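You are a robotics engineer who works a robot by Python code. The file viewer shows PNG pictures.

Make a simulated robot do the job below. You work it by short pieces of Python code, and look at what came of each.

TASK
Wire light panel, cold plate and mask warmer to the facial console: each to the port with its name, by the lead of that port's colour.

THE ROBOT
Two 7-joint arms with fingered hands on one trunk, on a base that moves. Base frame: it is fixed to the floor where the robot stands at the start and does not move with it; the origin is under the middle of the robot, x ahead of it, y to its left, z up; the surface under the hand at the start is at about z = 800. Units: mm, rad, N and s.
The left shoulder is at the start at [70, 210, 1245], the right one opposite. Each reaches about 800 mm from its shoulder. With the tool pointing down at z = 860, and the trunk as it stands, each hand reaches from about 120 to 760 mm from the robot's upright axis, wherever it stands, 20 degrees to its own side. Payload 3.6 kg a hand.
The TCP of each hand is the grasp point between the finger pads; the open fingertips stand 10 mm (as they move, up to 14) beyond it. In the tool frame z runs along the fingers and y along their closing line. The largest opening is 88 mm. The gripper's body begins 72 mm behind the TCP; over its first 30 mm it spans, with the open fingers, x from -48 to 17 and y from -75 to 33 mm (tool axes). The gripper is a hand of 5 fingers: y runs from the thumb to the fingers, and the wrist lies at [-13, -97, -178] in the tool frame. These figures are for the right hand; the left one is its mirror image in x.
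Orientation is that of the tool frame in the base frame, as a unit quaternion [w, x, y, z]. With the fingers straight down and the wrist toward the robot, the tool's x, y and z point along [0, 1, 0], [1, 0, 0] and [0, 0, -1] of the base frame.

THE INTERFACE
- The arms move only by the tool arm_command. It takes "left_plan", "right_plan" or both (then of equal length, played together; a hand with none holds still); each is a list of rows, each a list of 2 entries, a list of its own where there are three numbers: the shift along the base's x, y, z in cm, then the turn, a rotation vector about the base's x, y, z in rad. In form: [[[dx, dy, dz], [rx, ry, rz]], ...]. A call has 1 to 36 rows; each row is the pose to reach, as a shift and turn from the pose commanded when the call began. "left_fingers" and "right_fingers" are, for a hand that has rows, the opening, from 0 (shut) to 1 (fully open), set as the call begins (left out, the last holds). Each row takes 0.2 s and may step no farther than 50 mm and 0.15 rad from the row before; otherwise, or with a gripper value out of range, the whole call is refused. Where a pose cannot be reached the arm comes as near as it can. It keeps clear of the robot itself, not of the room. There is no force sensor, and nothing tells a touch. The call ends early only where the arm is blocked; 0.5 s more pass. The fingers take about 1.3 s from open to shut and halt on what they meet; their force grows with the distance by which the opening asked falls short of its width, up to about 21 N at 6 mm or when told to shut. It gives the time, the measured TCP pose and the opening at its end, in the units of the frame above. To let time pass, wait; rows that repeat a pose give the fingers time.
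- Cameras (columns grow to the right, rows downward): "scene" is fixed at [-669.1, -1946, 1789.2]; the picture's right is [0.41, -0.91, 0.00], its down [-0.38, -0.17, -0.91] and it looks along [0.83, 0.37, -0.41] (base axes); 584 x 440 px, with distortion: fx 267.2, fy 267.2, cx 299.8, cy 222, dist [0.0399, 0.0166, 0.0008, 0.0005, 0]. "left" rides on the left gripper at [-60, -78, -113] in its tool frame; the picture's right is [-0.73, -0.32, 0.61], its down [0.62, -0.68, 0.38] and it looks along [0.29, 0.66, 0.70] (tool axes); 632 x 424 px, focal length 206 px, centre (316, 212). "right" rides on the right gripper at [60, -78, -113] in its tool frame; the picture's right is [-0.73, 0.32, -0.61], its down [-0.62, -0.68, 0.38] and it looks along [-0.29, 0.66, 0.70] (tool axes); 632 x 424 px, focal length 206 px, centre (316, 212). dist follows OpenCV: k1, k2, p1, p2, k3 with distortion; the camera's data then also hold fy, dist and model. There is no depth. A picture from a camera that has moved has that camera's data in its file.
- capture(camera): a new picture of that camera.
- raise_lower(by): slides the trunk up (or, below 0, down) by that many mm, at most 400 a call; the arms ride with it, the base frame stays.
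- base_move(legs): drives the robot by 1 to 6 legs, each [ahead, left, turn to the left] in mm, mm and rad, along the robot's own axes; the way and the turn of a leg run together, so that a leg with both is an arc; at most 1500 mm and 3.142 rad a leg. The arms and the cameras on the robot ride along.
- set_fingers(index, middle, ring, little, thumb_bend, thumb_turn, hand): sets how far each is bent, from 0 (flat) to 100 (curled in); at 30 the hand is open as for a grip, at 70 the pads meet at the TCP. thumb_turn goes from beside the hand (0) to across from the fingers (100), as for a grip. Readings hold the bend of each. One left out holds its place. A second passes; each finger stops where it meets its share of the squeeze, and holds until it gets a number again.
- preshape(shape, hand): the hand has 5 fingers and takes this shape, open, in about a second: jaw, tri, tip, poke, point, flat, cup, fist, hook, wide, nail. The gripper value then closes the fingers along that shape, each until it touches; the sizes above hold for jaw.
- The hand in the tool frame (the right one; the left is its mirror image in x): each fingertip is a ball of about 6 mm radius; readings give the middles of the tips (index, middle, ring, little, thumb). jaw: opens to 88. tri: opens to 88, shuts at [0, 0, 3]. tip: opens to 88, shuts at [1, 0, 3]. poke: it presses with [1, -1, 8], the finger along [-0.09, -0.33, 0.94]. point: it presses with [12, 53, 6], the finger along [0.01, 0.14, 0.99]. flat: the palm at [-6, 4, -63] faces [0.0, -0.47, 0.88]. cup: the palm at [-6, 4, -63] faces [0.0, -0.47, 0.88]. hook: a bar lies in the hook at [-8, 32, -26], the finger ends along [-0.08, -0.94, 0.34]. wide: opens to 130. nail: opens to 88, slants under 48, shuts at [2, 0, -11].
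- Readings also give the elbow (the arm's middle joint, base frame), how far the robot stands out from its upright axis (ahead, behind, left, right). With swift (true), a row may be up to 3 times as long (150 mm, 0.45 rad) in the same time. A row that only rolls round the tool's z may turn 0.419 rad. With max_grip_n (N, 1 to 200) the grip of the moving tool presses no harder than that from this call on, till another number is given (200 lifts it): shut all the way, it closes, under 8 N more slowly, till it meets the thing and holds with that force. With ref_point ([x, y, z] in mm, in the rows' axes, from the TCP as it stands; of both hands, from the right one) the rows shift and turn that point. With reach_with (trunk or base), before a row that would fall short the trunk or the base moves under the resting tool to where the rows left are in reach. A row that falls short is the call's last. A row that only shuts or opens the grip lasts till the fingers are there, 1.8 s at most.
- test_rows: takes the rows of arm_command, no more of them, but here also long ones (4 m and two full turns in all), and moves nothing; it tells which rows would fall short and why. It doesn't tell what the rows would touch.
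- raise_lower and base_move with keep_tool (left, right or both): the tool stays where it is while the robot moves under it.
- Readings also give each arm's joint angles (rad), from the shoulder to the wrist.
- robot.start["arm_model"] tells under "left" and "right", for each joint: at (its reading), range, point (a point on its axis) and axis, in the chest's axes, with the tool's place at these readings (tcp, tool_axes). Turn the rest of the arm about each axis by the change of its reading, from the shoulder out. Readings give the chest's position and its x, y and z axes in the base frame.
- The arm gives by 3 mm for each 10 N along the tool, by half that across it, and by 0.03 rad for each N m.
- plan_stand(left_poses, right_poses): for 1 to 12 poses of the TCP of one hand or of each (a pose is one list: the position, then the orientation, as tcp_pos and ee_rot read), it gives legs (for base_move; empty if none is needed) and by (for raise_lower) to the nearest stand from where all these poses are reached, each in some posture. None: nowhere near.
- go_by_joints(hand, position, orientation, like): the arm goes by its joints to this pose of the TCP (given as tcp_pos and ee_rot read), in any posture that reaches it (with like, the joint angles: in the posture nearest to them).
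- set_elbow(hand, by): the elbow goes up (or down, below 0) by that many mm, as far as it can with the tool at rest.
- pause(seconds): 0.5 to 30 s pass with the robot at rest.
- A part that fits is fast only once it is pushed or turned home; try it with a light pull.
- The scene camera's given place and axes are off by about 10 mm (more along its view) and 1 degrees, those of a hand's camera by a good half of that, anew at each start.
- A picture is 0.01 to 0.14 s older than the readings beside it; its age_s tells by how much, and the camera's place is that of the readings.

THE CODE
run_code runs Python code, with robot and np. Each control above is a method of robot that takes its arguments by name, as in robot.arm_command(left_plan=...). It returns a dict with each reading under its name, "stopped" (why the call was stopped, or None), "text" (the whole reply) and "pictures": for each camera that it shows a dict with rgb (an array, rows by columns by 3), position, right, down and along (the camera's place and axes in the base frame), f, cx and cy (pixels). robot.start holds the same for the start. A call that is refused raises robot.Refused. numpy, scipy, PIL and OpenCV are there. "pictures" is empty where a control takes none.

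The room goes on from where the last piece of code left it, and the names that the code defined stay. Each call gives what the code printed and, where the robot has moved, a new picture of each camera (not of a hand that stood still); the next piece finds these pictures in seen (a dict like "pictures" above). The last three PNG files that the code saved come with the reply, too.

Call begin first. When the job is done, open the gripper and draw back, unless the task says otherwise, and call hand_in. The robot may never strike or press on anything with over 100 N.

Request:
begin()

```text
The code runs in /workdir/runs/start0.
time_s: 0.0
left_tcp_pos: [531.8, -9.4, 1167.7]
left_ee_rot: [-0.001, 0.707, 0.707, 0.001]
left_width: 87.4
left_shape: jaw
left_bend: [30.0, 30.0, 30.0, 30.0, 30.0, 97.0]
left_fingertips: [[-4.2, 48.4, 2.4], [8.8, 50.1, 2.8], [23.3, 49.8, 0.2], [35.1, 48.0, -15.8], [0.4, -50.5, 1.7]]
left_joint angles: [1.946, 0.339, -1.693, 1.744, 1.279, -1.41, 1.445]
left_elbow: [351.5, 285.2, 1351.2]
right_tcp_pos: [315.1, -474.6, 1149.8]
right_ee_rot: [-0.001, 0.706, 0.708, 0.0]
right_width: 87.7
right_shape: jaw
right_bend: [30.0, 30.0, 30.0, 30.0, 30.0, 97.0]
right_fingertips: [[4.4, 48.9, 2.3], [-9.4, 50.2, 2.6], [-22.7, 50.2, 0.0], [-36.1, 47.1, -16.0], [-0.2, -49.4, 0.6]]
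right_joint angles: [-1.126, 1.061, 1.621, 2.204, 1.576, -1.412, 0.126]
right_elbow: [-42.3, -492.2, 1191.4]
trunk travel left (down, up): [-780.0, 159.0]
robot x, y, heading: [-2.3, -1.0, 0.004]
stands out: [596.0, 267.0, 341.0, 557.0]
chest position: [2.9, -0.9, 1245.4]
chest axes: [[1.0, 0.0, -0.0018], [0.0, 1.0, 0.0015], [0.0018, -0.0015, 1.0]]
at 0 s; pictures: scene, right, left
```

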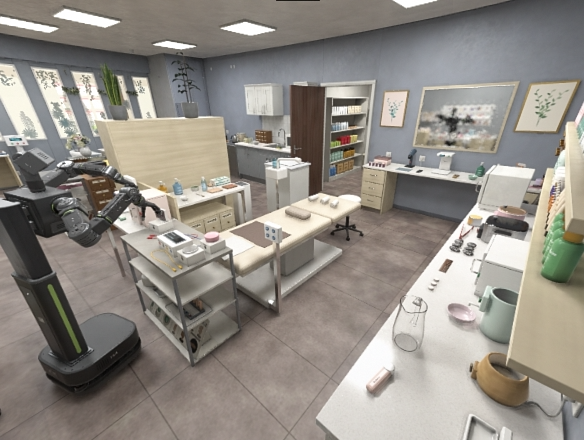

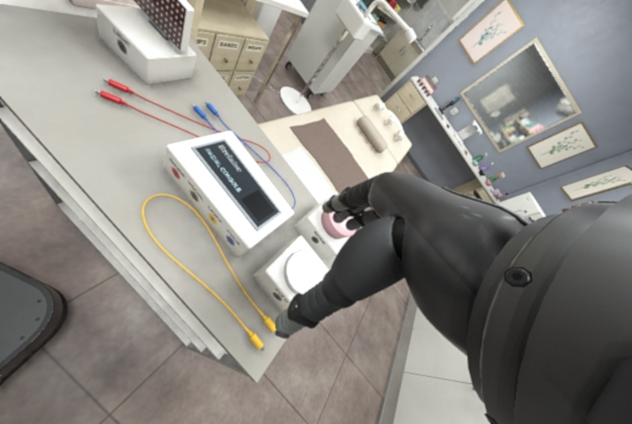

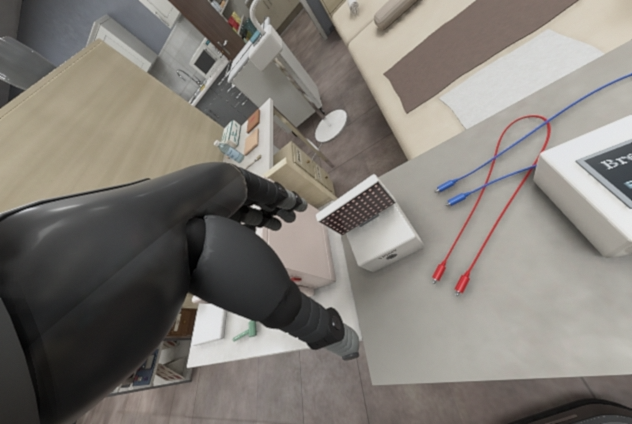

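```python
import numpy as np, cv2, json
from PIL import Image
print(robot.start.keys())
for k,v in robot.start['pictures'].items():
    print(k,{kk:(vv if kk!='rgb' else vv.shape) for kk,vv in v.items()})
print(robot.start['arm_model'])
def save(img,name,s=2,box=None):
    if box is not None:
        img=img[box[1]:box[3],box[0]:box[2]]
    im=cv2.resize(img,None,fx=s,fy=s,interpolation=cv2.INTER_CUBIC)
    Image.fromarray(im).save(name)
P=robot.start['pictures']
save(P['right']['rgb'],'r.png',4,(60,0,380,390))
save(P['left']['rgb'],'l.png',4,(300,80,632,400))
save(P['scene']['rgb'],'s.png',6,(80,170,280,340))
```

```text
dict_keys(['stopped', 'text', 'time_s', 'left_tcp_pos', 'left_ee_rot', 'left_width', 'left_shape', 'left_bend', 'left_fingertips', 'left_joint angles', 'left_elbow', 'right_tcp_pos', 'right_ee_rot', 'right_width', 'right_shape', 'right_bend', 'right_fingertips', 'right_joint angles', 'right_elbow', 'trunk travel left (down, up)', 'robot x, y, heading', 'stands out', 'chest position', 'chest axes', 'pictures', 'arm_model'])
scene {'position': array([ -669.1, -1946. ,  1789.2]), 'right': array([ 0.4068, -0.9135,  0.    ]), 'down': array([-0.3754, -0.1672, -0.9117]), 'along': array([ 0.8328,  0.3709, -0.411 ]), 'f': 267.2, 'cx': 299.8, 'cy': 222.0, 'fy': 267.2, 'dist': array([0.0399, 0.0166, 0.0008, 0.0005, 0.    ]), 'model': 'radial', 'age_s': 0.055, 'rgb': (440, 584, 3)}
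right {'position': array([ 236.5, -415. , 1264.8]), 'right': array([ 0.3255, -0.726 ,  0.6057]), 'down': array([-0.6808, -0.6245, -0.3828]), 'along': array([ 0.6562, -0.2879, -0.6976]), 'f': 205.5, 'cx': 316.0, 'cy': 212.0, 'age_s': 0.047, 'rgb': (424, 632, 3)}
left {'position': array([ 453.9,  -68.3, 1280.3]), 'right': array([-0.3244, -0.726 , -0.6065]), 'down': array([-0.6807,  0.6244, -0.3833]), 'along': array([ 0.6569,  0.2884, -0.6966]), 'f': 205.5, 'cx': 316.0, 'cy': 212.0, 'age_s': 0.036, 'rgb': (424, 632, 3)}
{'left': {'at': [1.94639, 0.33929, -1.69245, 1.74446, 1.27915, -1.41092, 1.44461], 'range': [[-1.15192, 2.96706], [-0.40143, 2.56563], [-2.56563, 2.56563], [0.03491, 2.51327], [-2.86234, 2.86234], [-1.41372, 1.41372], [-3.00197, 3.00197]], 'point': [[67.8, 144.3, 0.0], [67.8, 212.2, -0.1], [148.4, 242.9, 31.9], [346.9, 287.2, 106.7], [392.0, 200.8, 112.1], [430.6, 6.8, 102.2], [463.9, 6.7, 58.4]], 'axis': [[0.0, -1.0, 0.0015], [-0.3686, 0.0014, 0.9296], [-0.8766, -0.3333, -0.3471], [0.3283, 0.1131, -0.9378], [-0.1951, 0.9795, 0.0498], [-0.7908, -0.1271, -0.5988], [-0.6038, 0.0017, 0.7971]], 'slides': [False, False, False, False, False, False, False], 'tcp': [528.0, -6.2, -75.3], 'tool_axes': [[0.0, 1.0, -0.0021], [1.0, 0.0, 0.0025], [0.0025, -0.0021, -1.0]]}, 'right': {'at': [-1.12521, 1.06046, 1.62141, 2.2047, 1.57656, -1.41197, 0.12514], 'range': [[-1.15192, 2.96706], [-0.40143, 2.56563], [-2.56563, 2.56563], [0.03491, 2.51327], [-2.86234, 2.86234], [-1.41372, 1.41372], [-3.00197, 3.00197]], 'point': [[67.8, -140.5, 0.5], [67.8, -208.4, 0.6], [27.2, -288.7, -18.7], [-45.1, -490.3, -51.5], [39.4, -507.6, -5.8], [212.9, -483.0, 86.4], [246.1, -483.0, 42.6]], 'axis': [[0.0, -1.0, 0.0015], [-0.4327, 0.0014, 0.9016], [-0.4404, -0.8729, -0.21], [-0.4719, 0.026,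 0.8813], [0.8763, 0.1244, 0.4655], [0.1002, -0.992, 0.0765], [0.604, -0.0004, -0.797]], 'slides': [False, False, False, False, False, False, False], 'tcp': [310.3, -470.5, -91.2], 'tool_axes': [[-0.0007, 1.0, -0.0011], [1.0, 0.0008, 0.0027], [0.0027, -0.0011, -1.0]]}}
at 0 s; pictures: r.png, l.png, s.png
```

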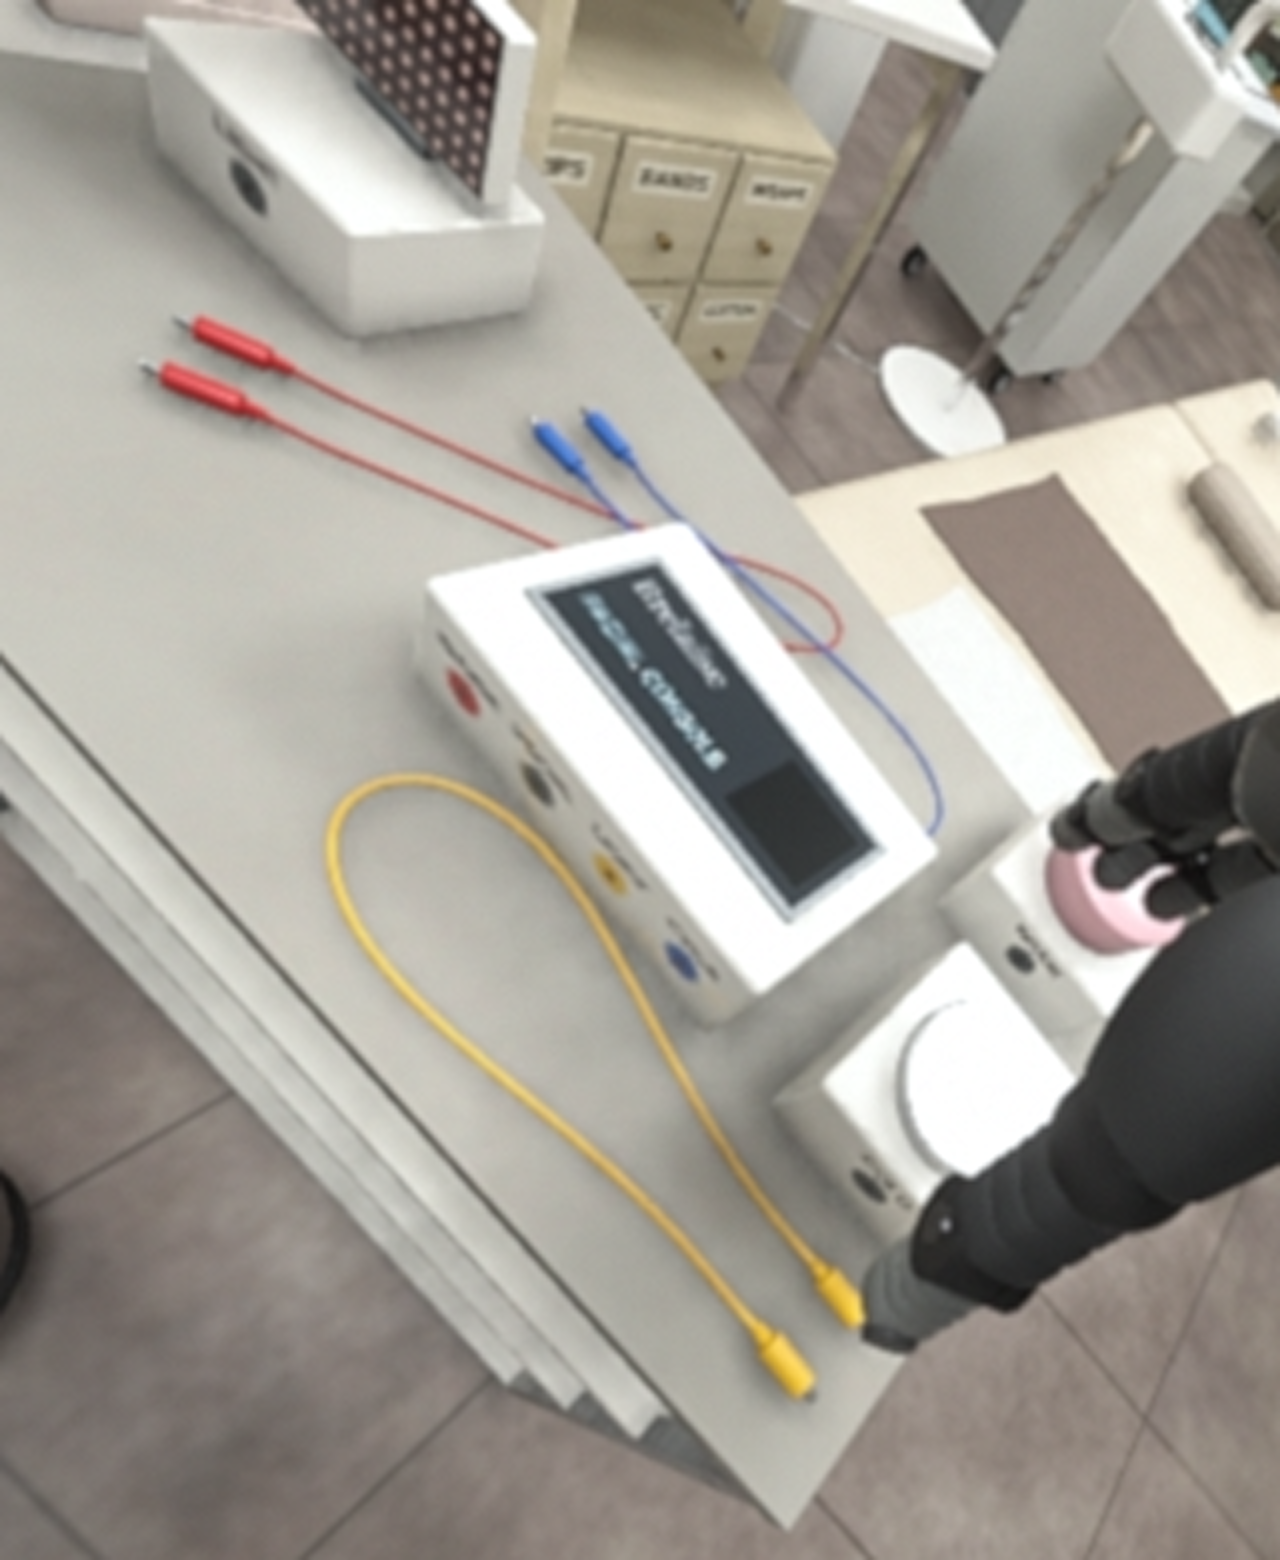

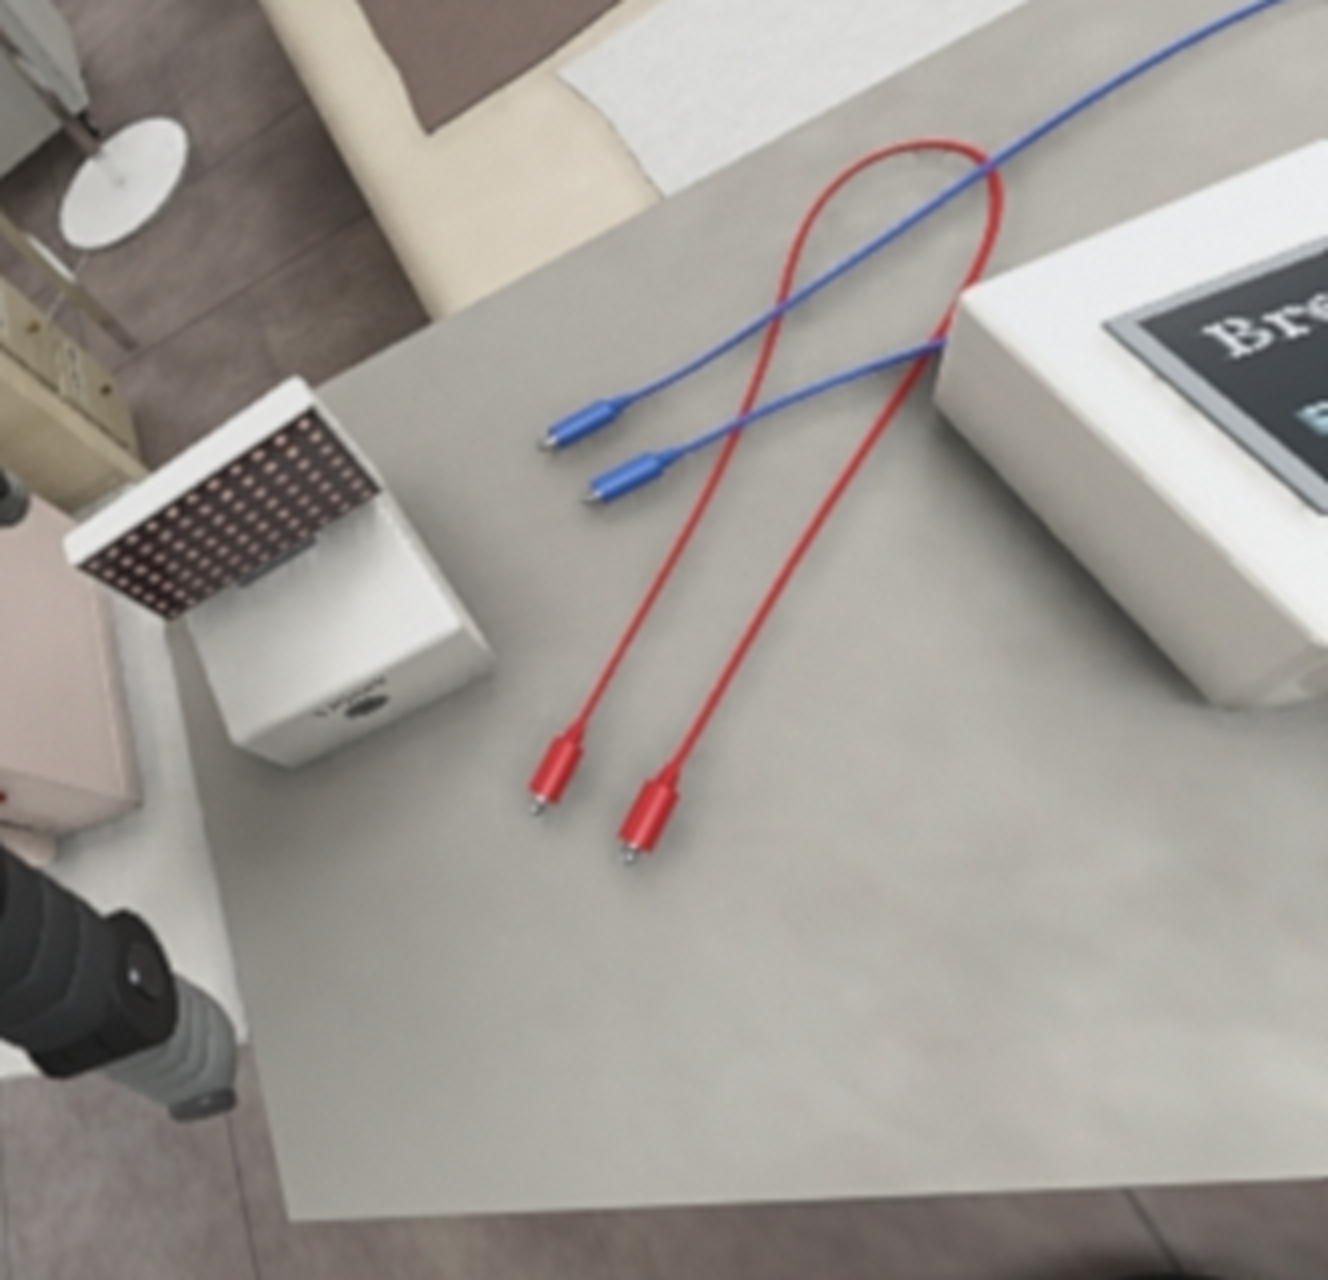

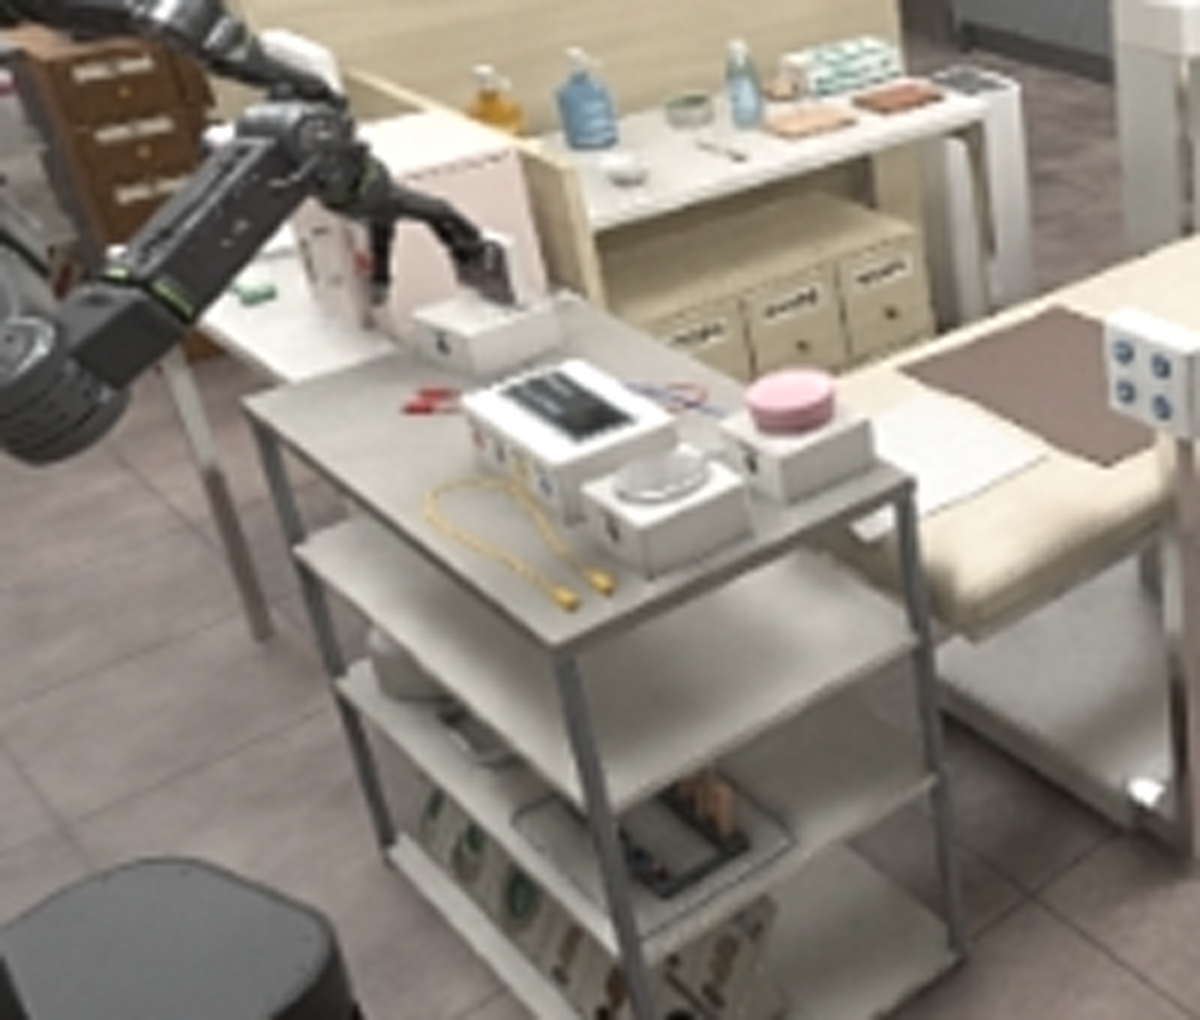

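```python
from scipy.spatial.transform import Rotation as Rot
def ray(c,u,v):
    d=np.array(c['along'])+ (u-c['cx'])/c['f']*np.array(c['right'])+(v-c['cy'])/c['f']*np.array(c['down'])
    return np.array(c['position'],float), d/np.linalg.norm(d)
def onz(c,u,v,z=800):
    o,d=ray(c,u,v); return o+d*(z-o[2])/d[2]
def proj(c,p):
    q=np.array(p,float)-c['position']
    z=q@c['along']
    return np.stack([c['cx']+c['f']*(q@c['right'])/z, c['cy']+c['f']*(q@c['down'])/z],-1)
def tri(obs):
    A=np.zeros((3,3));b=np.zeros(3)
    for c,u,v in obs:
        o,d=ray(c,u,v);M=np.eye(3)-np.outer(d,d);A+=M;b+=M@o
    p=np.linalg.solve(A,b)
    return p,[np.round(proj(c,p)-[u,v],1) for c,u,v in obs]
np.set_printoptions(precision=1,suppress=True,linewidth=160)
R0=P['right'];L0=P['left']
def r(u,v): return (R0,60+u/4-.375,v/4-.375)
def l(u,v): return (L0,300+u/4-.375,80+v/4-.375)
print('red1',tri([r(235,342),l(556,770)]))
print('red2',tri([r(203,388),l(648,815)]))
print('blue1',tri([r(608,435),l(582,422)]))
print('blue2',tri([r(557,445),l(628,477)]))
print('console back-left top',tri([r(683,523),l(963,292)]))
print('light port',tri([r(249,187),l(367,706)]))
print('light corner',tri([r(352,335),l(493,660)]))
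for n,o in dict(y1=r(840,1295),y2=r(787,1365),corner=r(788,1528),edge=r(0,655),cons_fr=r(708,1025),cons_fl=r(415,670),cold_fl=r(778,1105),mask_fl=r(942,905),yl=r(335,830)).items(): print(n,onz(*o))
for n,o in dict(corner=l(292,1220),edge=l(1320,1177),back=l(430,322),back2=l(1020,0),cons_bl=l(935,400),cons_fl=l(1215,703),lf1=l(290,768),lf2=l(493,660)).items(): print(n,onz(*o))
```

```text
red1 (array([569. , -57.2, 800.1]), [array([-4.9, -0.3]), array([-0.4, -4.1])])
red2 (array([532.6, -76.1, 802.1]), [array([-5. , -0.3]), array([-0.5, -4.3])])
blue1 (array([ 711.1, -187.2,  798.8]), [array([-1.2,  0.3]), array([-0.2, -1.4])])
blue2 (array([ 667.6, -179.7,  802.8]), [array([-1.5,  0.3]), array([-0.3, -1.8])])
console back-left top (array([ 614.9, -288.3,  881.3]), [array([-0.6,  0.2]), array([-0.1, -1. ])])
light port (array([638.1,  -1.4, 826.4]), [array([-4.4, -0.5]), array([-0.2, -3.5])])
light corner (array([632.7, -67.5, 792.9]), [array([-3.5,  0. ]), array([-0.3, -3.2])])
y1 [ 331.9 -621.4  800. ]
y2 [ 292.8 -610.7  800. ]
corner [ 236.6 -647.1  800. ]
edge [ 376.8 -153.9  800. ]
cons_fr [ 413.2 -479.6  800. ]
cons_fl [ 482.5 -245.6  800. ]
cold_fl [ 397.8 -537.6  800. ]
mask_fl [ 578.3 -566.8  800. ]
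yl [ 391.4 -284.3  800. ]
corner [452.2 180.  800. ]
edge [ 360.4 -150.1  800. ]
back [ 832.5 -174.   800. ]
back2 [ 753.  -466.6  800. ]
cons_bl [ 612.1 -285.5  800. ]
cons_fl [ 471.5 -244.1  800. ]
lf1 [636.9  65.6 800. ]
lf2 [624.1 -63.8 800. ]
at 0 s; pictures: none, as the robot has not moved
```

```python
import time
from scipy.optimize import least_squares
AM=robot.start['arm_model']
def q2R(q): return Rot.from_quat([q[1],q[2],q[3],q[0]]).as_matrix()
def R2q(R):
    q=Rot.from_matrix(R).as_quat(); return [float(q[3]),float(q[0]),float(q[1]),float(q[2])]
def rv(v): return Rot.from_rotvec(v).as_matrix()
def Rz(a): return rv([0,0,np.radians(a)])
def unit(v): v=np.array(v,float); return v/np.linalg.norm(v)
def _rod(a,t):
    K=np.array([[0,-a[2],a[1]],[a[2],0,-a[0]],[-a[1],a[0],0]]);return np.eye(3)+np.sin(t)*K+(1-np.cos(t))*K@K
MOD={h:dict(at=np.array(AM[h]['at']),rg=np.array(AM[h]['range']),pt=np.array(AM[h]['point']),ax=np.array([unit(a) for a in AM[h]['axis']]),tcp=np.array(AM[h]['tcp']),R=Rot.from_matrix(np.array(AM[h]['tool_axes']).T).as_matrix()) for h in AM}
def fk(h,q,full=False):
    m=MOD[h];R=np.eye(3);t=np.zeros(3);pts=[];axs=[]
    for i in range(7):
        pts.append(R@m['pt'][i]+t);axs.append(R@m['ax'][i])
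        Ri=_rod(m['ax'][i],q[i]-m['at'][i]);ti=m['pt'][i]-Ri@m['pt'][i]
        t=R@ti+t;R=R@Ri
    if full: return R@m['tcp']+t,R@m['R'],np.array(pts),np.array(axs)
    return R@m['tcp']+t,R@m['R']
def ik1(h,p,R,q0,it=60,center=0.0):
    m=MOD[h];lo=m['rg'][:,0]+.03;hi=m['rg'][:,1]-.03;q=np.clip(np.array(q0,float),lo,hi)
    mid=(lo+hi)/2;hw=(hi-lo)/2
    for k in range(it):
        pp,RR,pts,axs=fk(h,q,True)
        e=np.r_[(p-pp)/300,Rot.from_matrix(R@RR.T).as_rotvec()]
        J=np.vstack([np.cross(axs,pp-pts).T/300,axs.T])
        if np.linalg.norm(e)<5e-4 and (center==0 or k>it*.7): break
        act=np.ones(7)
        for _ in range(3):
            Jw=J*act;Jp=Jw.T@np.linalg.inv(Jw@Jw.T+1e-3*np.eye(6));dq=Jp@e
            if center and k<it*.7:
                g=-((q-mid)/hw)**5*center
                N=np.linalg.svd(J)[2][-1];dq=dq+N*(N@g)*act
            bad=((q+dq>hi)&(q>=hi-1e-6))|((q+dq<lo)&(q<=lo+1e-6))
            if not bad.any():break
            act[bad]=0
        n=np.abs(dq).max()
        if n>.4:dq*=.4/n
        q=np.clip(q+dq,lo,hi)
    pp,RR=fk(h,q)
    err=np.linalg.norm(p-pp)+300*np.linalg.norm(Rot.from_matrix(R@RR.T).as_rotvec())
    return q,err
def margin(h,q):
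    m=MOD[h];return np.min(np.minimum(q-m['rg'][:,0],m['rg'][:,1]-q))
rng=np.random.default_rng(0)
def ikall(h,p,R,chest,yaw=0,n=12):
    Rc=Rz(yaw);pl=Rc.T@(np.array(p)-chest);Rl=Rc.T@R;out=[]
    m=MOD[h]
    for i in range(n):
        q0=rng.uniform(m['rg'][:,0],m['rg'][:,1])
        q,e=ik1(h,pl,Rl,q0,center=.3)
        if e<2 and not any(np.abs(q-o[1]).max()<.4 for o in out): out.append((margin(h,q),q))
    return sorted(out,key=lambda x:-x[0])
def plugR(h,az,tilt,side=1,roll=0):
    # tool orientation for a level plug pointing at azimuth az (deg); side=1: plug toward index side; tilt: fingers lean toward plug tip
    d=np.array([np.cos(np.radians(az)),np.sin(np.radians(az)),0]);up=np.array([0,0,1.]);t=np.radians(tilt)
    z=-up*np.cos(t)+d*np.sin(t);xi=d*np.cos(t)+up*np.sin(t)
    x=xi*side*(1 if h=='right' else -1)
    R=np.stack([x,np.cross(z,x),z],1)
    return rv(d*np.radians(roll))@R
for h in AM:
    print(h,fk(h,np.zeros(7),True))
np.set_printoptions(precision=2,suppress=True,linewidth=160)
t0=time.time()
for h in ['right','left']:
  for side in [1,-1]:
    for tilt in [0,30]:
        s=ikall(h,[430,-350,835],plugR(h,-15,tilt,side),np.array([0,0,1245.]))
        print(h,side,tilt,[(round(a,2),b) for a,b in s[:3]])
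print(time.time()-t0)
```

```text
left (array([  39.7,  198.4, -798.4]), array([[ 0. ,  0.8, -0.6],
       [ 1. , -0. , -0. ],
       [-0. , -0.6, -0.8]]), array([[  67.8,  144.3,    0. ],
       [  67.8,  212.2,   -0.1],
       [  68.1,  212.1,  -92.1],
       [  97.6,  211.7, -306.8],
       [  68.6,  211.6, -400. ],
       [  69. ,  211.3, -598. ],
       [  69.1,  211.3, -653.1]]), array([[ 0., -1.,  0.],
       [ 1.,  0.,  0.],
       [-0.,  0.,  1.],
       [-0., -1.,  0.],
       [-0.,  0.,  1.],
       [-0., -1.,  0.],
       [-0.,  0.,  1.]]))
right (array([  39.6, -196.8, -797.7]), array([[-0. ,  0.8, -0.6],
       [ 1. , -0. , -0. ],
       [-0. , -0.6, -0.8]]), array([[  67.8, -140.5,    0.5],
       [  67.8, -208.4,    0.6],
       [  67.9, -208.5,  -91.4],
       [  97.4, -208.8, -306.1],
       [  68.5, -208.8, -399.3],
       [  68.9, -209.2, -597.3],
       [  69. , -209.2, -652.3]]), array([[ 0., -1.,  0.],
       [-1.,  0., -0.],
       [ 0., -0., -1.],
       [ 0., -1.,  0.],
       [ 0., -0., -1.],
       [ 0., -1.,  0.],
       [ 0., -0., -1.]]))
right 1 0 [(np.float64(0.03), array([ 1.57,  0.74, -2.39,  1.67, -1.88,  1.38, -0.23]))]
right 1 30 [(np.float64(0.13), array([-0.04, -0.27,  0.29,  1.91,  2.26,  1.27, -1.46]))]
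right -1 0 [(np.float64(0.47), array([ 0.56,  1.18, -1.  ,  1.47, -1.17,  0.94,  1.71]))]
right -1 30 [(np.float64(0.73), array([ 0.25,  1.36, -0.93,  1.78,  1.96, -0.27, -1.72])), (np.float64(0.71), array([-0.27,  0.99, -0.08,  1.78, -1.65,  0.7 ,  1.56])), (np.float64(0.03), array([ 1.62,  0.12,  2.54,  1.78,  2.1 ,  1.38, -0.52]))]
left 1 0 []
left 1 30 []
left -1 0 []
left -1 30 []
2.907888412475586
at 0 s; pictures: none, as the robot has not moved
```

```python
ST=dict(robot.start); LOG=[]
def upd(res):
    for k,v in res.items():
        if k not in('pictures','text'): ST[k]=v
    if res.get('stopped'): print('STOPPED:',res['stopped'])
    return res
def cur(h): return np.array(ST[h+'_tcp_pos'],float),q2R(ST[h+'_ee_rot'])
def snap(h):
    res=upd(robot.capture(camera=h)); c=dict(res['pictures'][h]); c['h']=h
    if h!='scene':
        c['tp'],c['tR']=cur(h); c['tips']=np.array(ST[h+'_fingertips'])
    c['id']=len(LOG);LOG.append(c);return c
for h in ['right','left']:
    c=dict(P[h]);c['h']=h;c['tp'],c['tR']=cur(h);c['id']=len(LOG);LOG.append(c)
    Rc=np.stack([c['right'],c['down'],c['along']],1)
    print(h,c['tR'].T@(c['position']-c['tp']));print(np.array2string(c['tR'].T@Rc,precision=4))
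def rows_to(p0,R0,way,step=30,astep=.1,n=None):
    rows=[];pa,Ra=p0,R0
    for p,R in way:
        p=np.array(p,float);R=Ra if R is None else R
        w=Rot.from_matrix(R@Ra.T).as_rotvec()
        k=n or max(1,int(np.ceil(max(np.linalg.norm(p-pa)/step,np.linalg.norm(w)/astep))))
        for i in range(1,k+1):
            s=i/k;rows.append((pa+(p-pa)*s,rv(w*s)@Ra))
        pa,Ra=p,R
    return rows
def fmt(rows,p0,R0): return [[[float(x) for x in (p-p0)/10],[float(x) for x in Rot.from_matrix(R@R0.T).as_rotvec()]] for p,R in rows]
def path(h,way,step=30,astep=.1,fingers=None,quiet=False,**kw):
    p0,R0=cur(h);rows=rows_to(p0,R0,way,step,astep)
    while rows:
        ch,rows=rows[:36],rows[36:]
        a={h+'_plan':fmt(ch,p0,R0)};a.update(kw)
        if fingers is not None:a[h+'_fingers']=fingers
        res=upd(robot.arm_command(**a))
        if res.get('stopped'):break
        p0,R0=ch[-1]
    p,R=cur(h)
    if not quiet: print(h,'at',p,'err',p-ch[-1][0],'ang',round(np.degrees(np.linalg.norm(Rot.from_matrix(R@ch[-1][1].T).as_rotvec())),2),'w',ST[h+'_width'],'q',np.array(ST[h+'_joint angles']))
    return res
def move(h,p,R=None,**kw): return path(h,[(p,R)],**kw)
def test(h,way):
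    p0,R0=cur(h);rows=[];Rl=R0
    for p,R in way:
        Rl=Rl if R is None else R; rows.append((np.array(p,float),Rl))
    res=robot.test_rows(**{h+'_plan':fmt(rows,p0,R0)});print(res['text'][:700])
print(ST['right_ee_rot'],ST['right_tcp_pos'])
print([m for m in dir(robot) if not m.startswith('_')])
save(P['scene']['rgb'],'s.png',4,(0,130,300,420))
for u,v in [(0,262),(30,264),(55,275),(66,300),(58,330),(30,365)]:
    print([onz(R0,u,v,z) for z in (100,200,280)])
```

```text
right [  59.98  -78.59 -114.8 ]
[[-0.7261 -0.6231 -0.2907]
 [ 0.3226 -0.682   0.6564]
 [-0.6072  0.3829  0.6963]]
left [ -58.58  -77.9  -112.77]
[[-0.7277  0.6233  0.2864]
 [-0.3244 -0.6807  0.6569]
 [ 0.6044  0.3851  0.6974]]
[-0.001, 0.706, 0.708, 0.0] [315.1, -474.6, 1149.8]
['Refused', 'start']
[array([229.76,  42.59, 100.  ]), array([230.34,   3.3 , 200.  ]), array([230.8 , -28.12, 280.  ])]
[array([258.5 , -13.46, 100.  ]), array([256.61, -47.93, 200.  ]), array([255.1 , -75.51, 280.  ])]
[array([261.56, -89.49, 100.  ]), array([ 259.41, -117.44,  200.  ]), array([ 257.68, -139.79,  280.  ])]
[array([ 213.68, -176.06,  100.  ]), array([ 215.64, -196.57,  200.  ]), array([ 217.2 , -212.98,  280.  ])]
[array([ 136.96, -231.04,  100.  ]), array([ 145.51, -246.84,  200.  ]), array([ 152.35, -259.47,  280.  ])]
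[array([  42.74, -250.68,  100.  ]), array([  59.37, -264.79,  200.  ]), array([  72.68, -276.07,  280.  ])]
at 0 s; pictures: s.png
```

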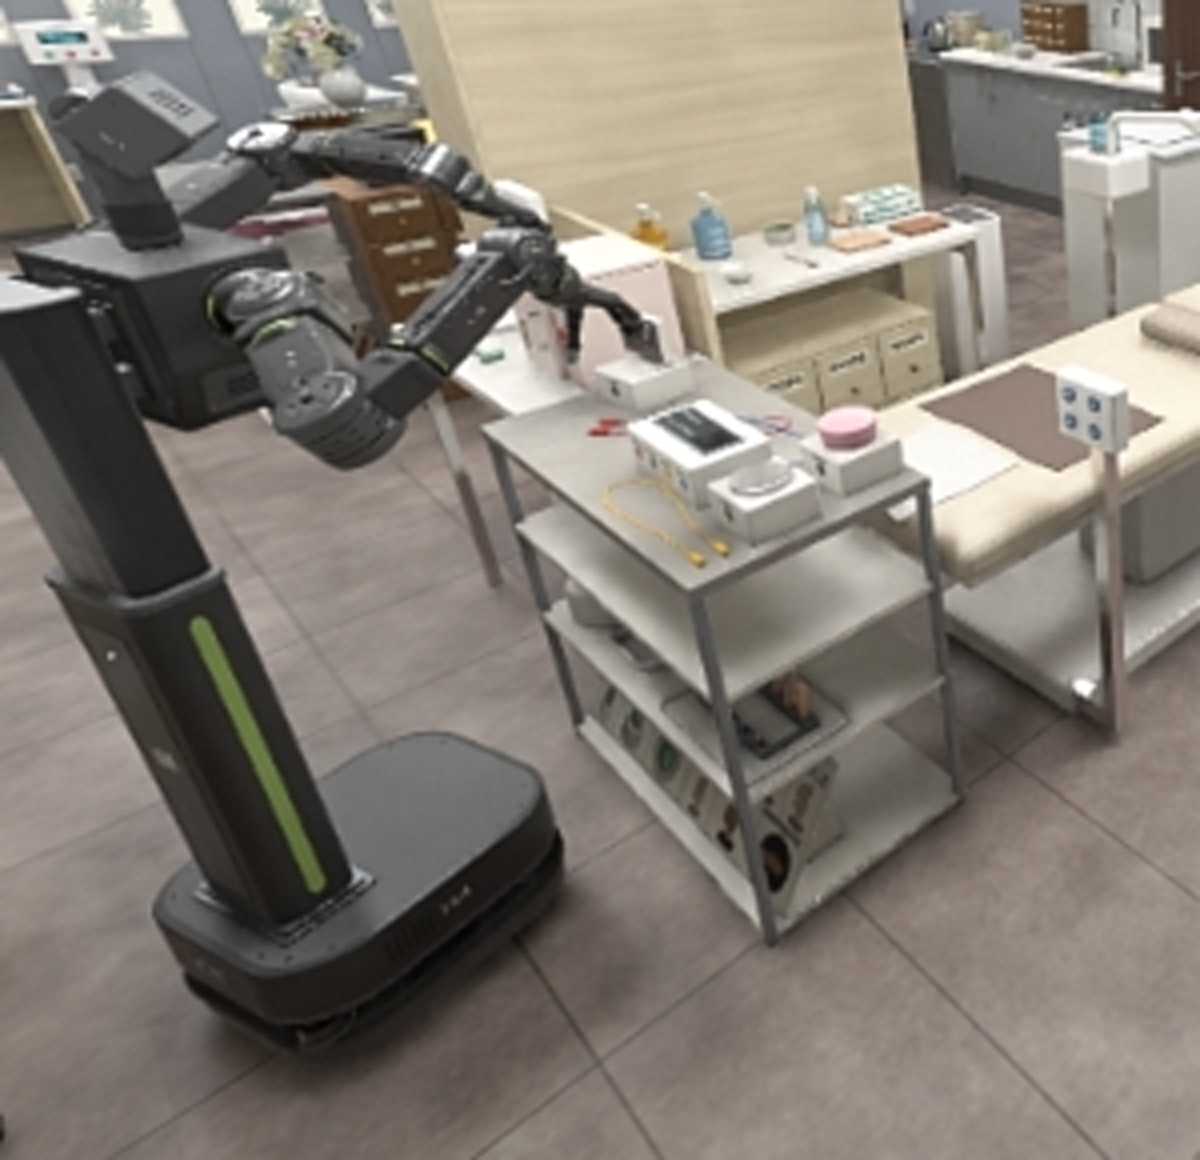

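```python
RD=np.array([[0,1,0],[1,0,0],[0,0,-1.]])
def ori(yaw,pitch=0,roll=0): return Rz(yaw)@rv([0,-np.radians(pitch),0])@rv([np.radians(roll),0,0])@RD
MNT={}
for h,s in(('right',1),('left',-1)):
    M=np.array([[-0.727,-0.623*s,-0.2885*s],[0.3235*s,-0.681,0.6567],[-0.606*s,0.384,0.697]])
    MNT[h]=(np.array([60.*s,-78,-113]),Rot.from_matrix(M).as_matrix())
def camat(h,p,R):
    t,M=MNT[h];C=R@M
    return dict(position=np.array(p)+R@t,right=C[:,0],down=C[:,1],along=C[:,2],f=205.5,cx=316,cy=212)
ports0=np.array([[468,-275,835],[420,-450,835],[385,-585,826],[565,-620,826]])
p=[300,-440,930];R=ori(-25,15)
c=camat('right',p,R);print(c['position'],proj(c,ports0))
test('right',[(p,R)])
```

```text
[ 230.57 -341.42 1018.96] [[ 98.15 104.52]
 [259.34 204.95]
 [329.17 252.4 ]
 [323.5  185.78]]
every row is in reach
right fingertips at the last pose, as now bent (base frame): [[344.0, -454.0, 943.0], [339.0, -467.0, 942.0], [332.0, -480.0, 945.0], [321.0, -489.0, 960.0], [255.0, -418.0, 918.0]]
at 0 s; pictures: scene
```

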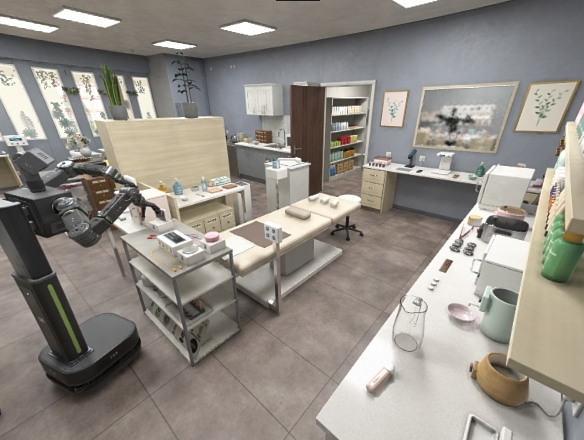

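```python
move('right',[310,-460,1040],ori(-15,8));c1=snap('right')
move('right',[300,-440,930],ori(-25,15));c2=snap('right')
save(c2['rgb'],'a.png',4,(40,30,380,330))
for c in (c1,c2): print(c['tR'].T@(c['position']-c['tp']))
```

```text
right at [ 305.5 -456.6 1039.3] err [-4.5  3.4 -0.7] ang 0.35 w 87.8 q [-0.94  0.72  1.12  2.45  1.01 -1.18  0.35]
right at [ 298.6 -440.6  930.3] err [-1.4 -0.6  0.3] ang 0.27 w 87.8 q [-0.81  0.36  0.69  2.43  0.42 -0.94  0.39]
[  58.95  -77.12 -114.16]
[  59.57  -76.09 -114.79]
at 3 s; pictures: scene, right, a.png
```

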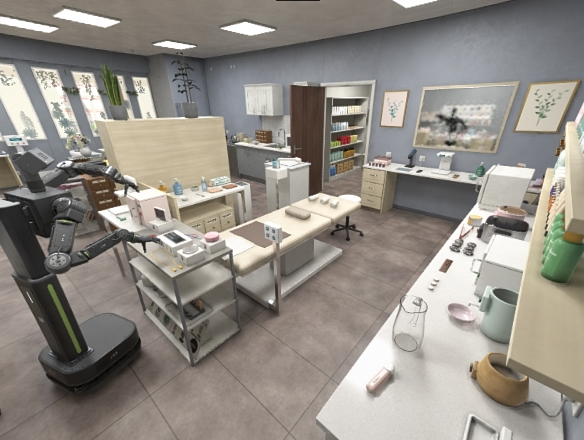

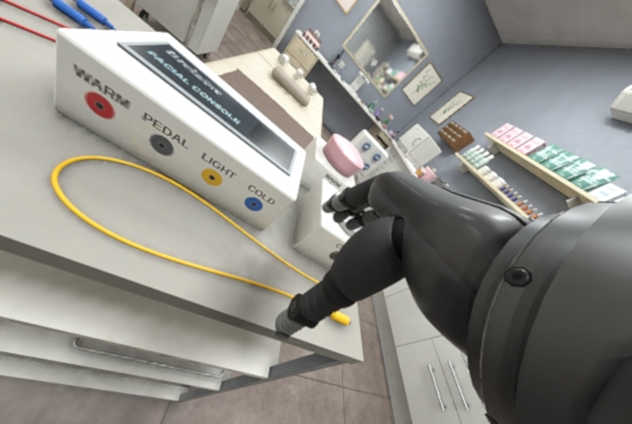

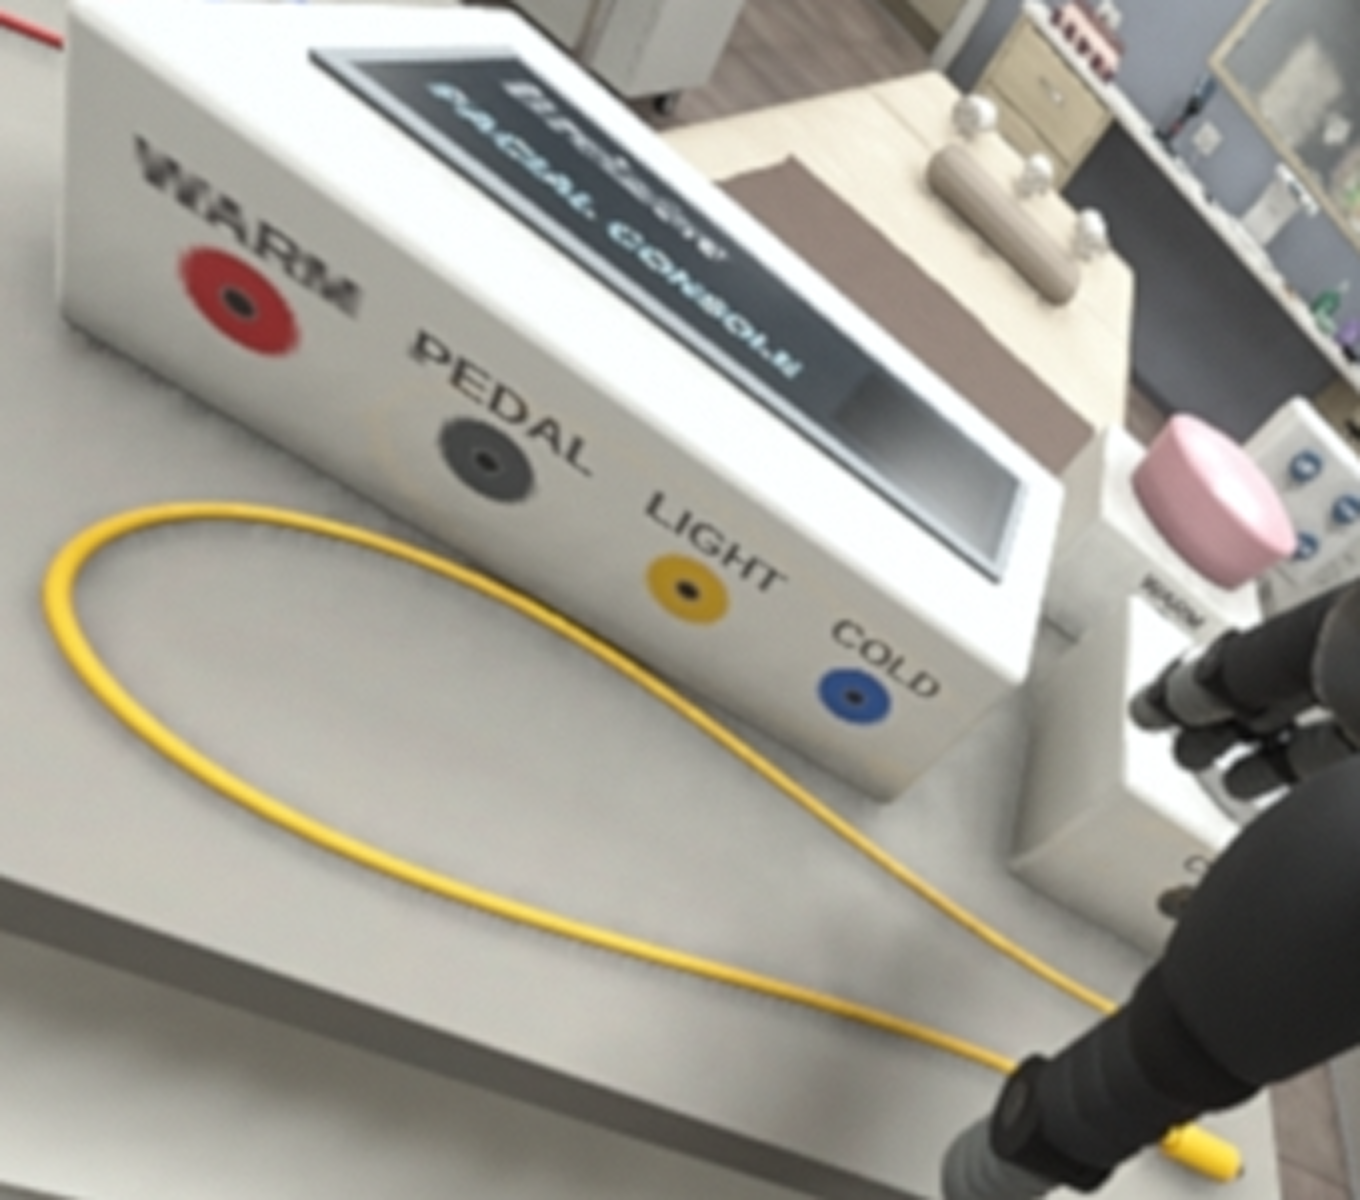

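```python
move('right',[270,-640,920],ori(-25,10));c3=snap('right')
move('right',[400,-700,980],ori(-5,0));c4=snap('right')
move('right',[430,-620,990],ori(-45,0,0));c5=snap('right')
for n,c in zip('abc',(c3,c4,c5)): save(c['rgb'],n+'.png',3,(0,0,420,424))
```

```text
right at [ 273.  -641.4  922.8] err [ 3.  -1.4  2.8] ang 0.29 w 87.8 q [-0.83  0.69  0.99  1.75  1.14 -0.81 -0.16]
right at [ 401.  -697.6  978.9] err [ 1.   2.4 -1.1] ang 0.42 w 87.8 q [-0.31  1.35  0.36  1.03  1.74 -0.95 -0.65]
right at [ 430.5 -622.9  989.8] err [ 0.5 -2.9 -0.2] ang 0.38 w 87.8 q [-0.58  1.35  0.53  1.61  0.92 -1.04  0.85]
at 11 s; pictures: scene, right, a.png, b.png, c.png
```

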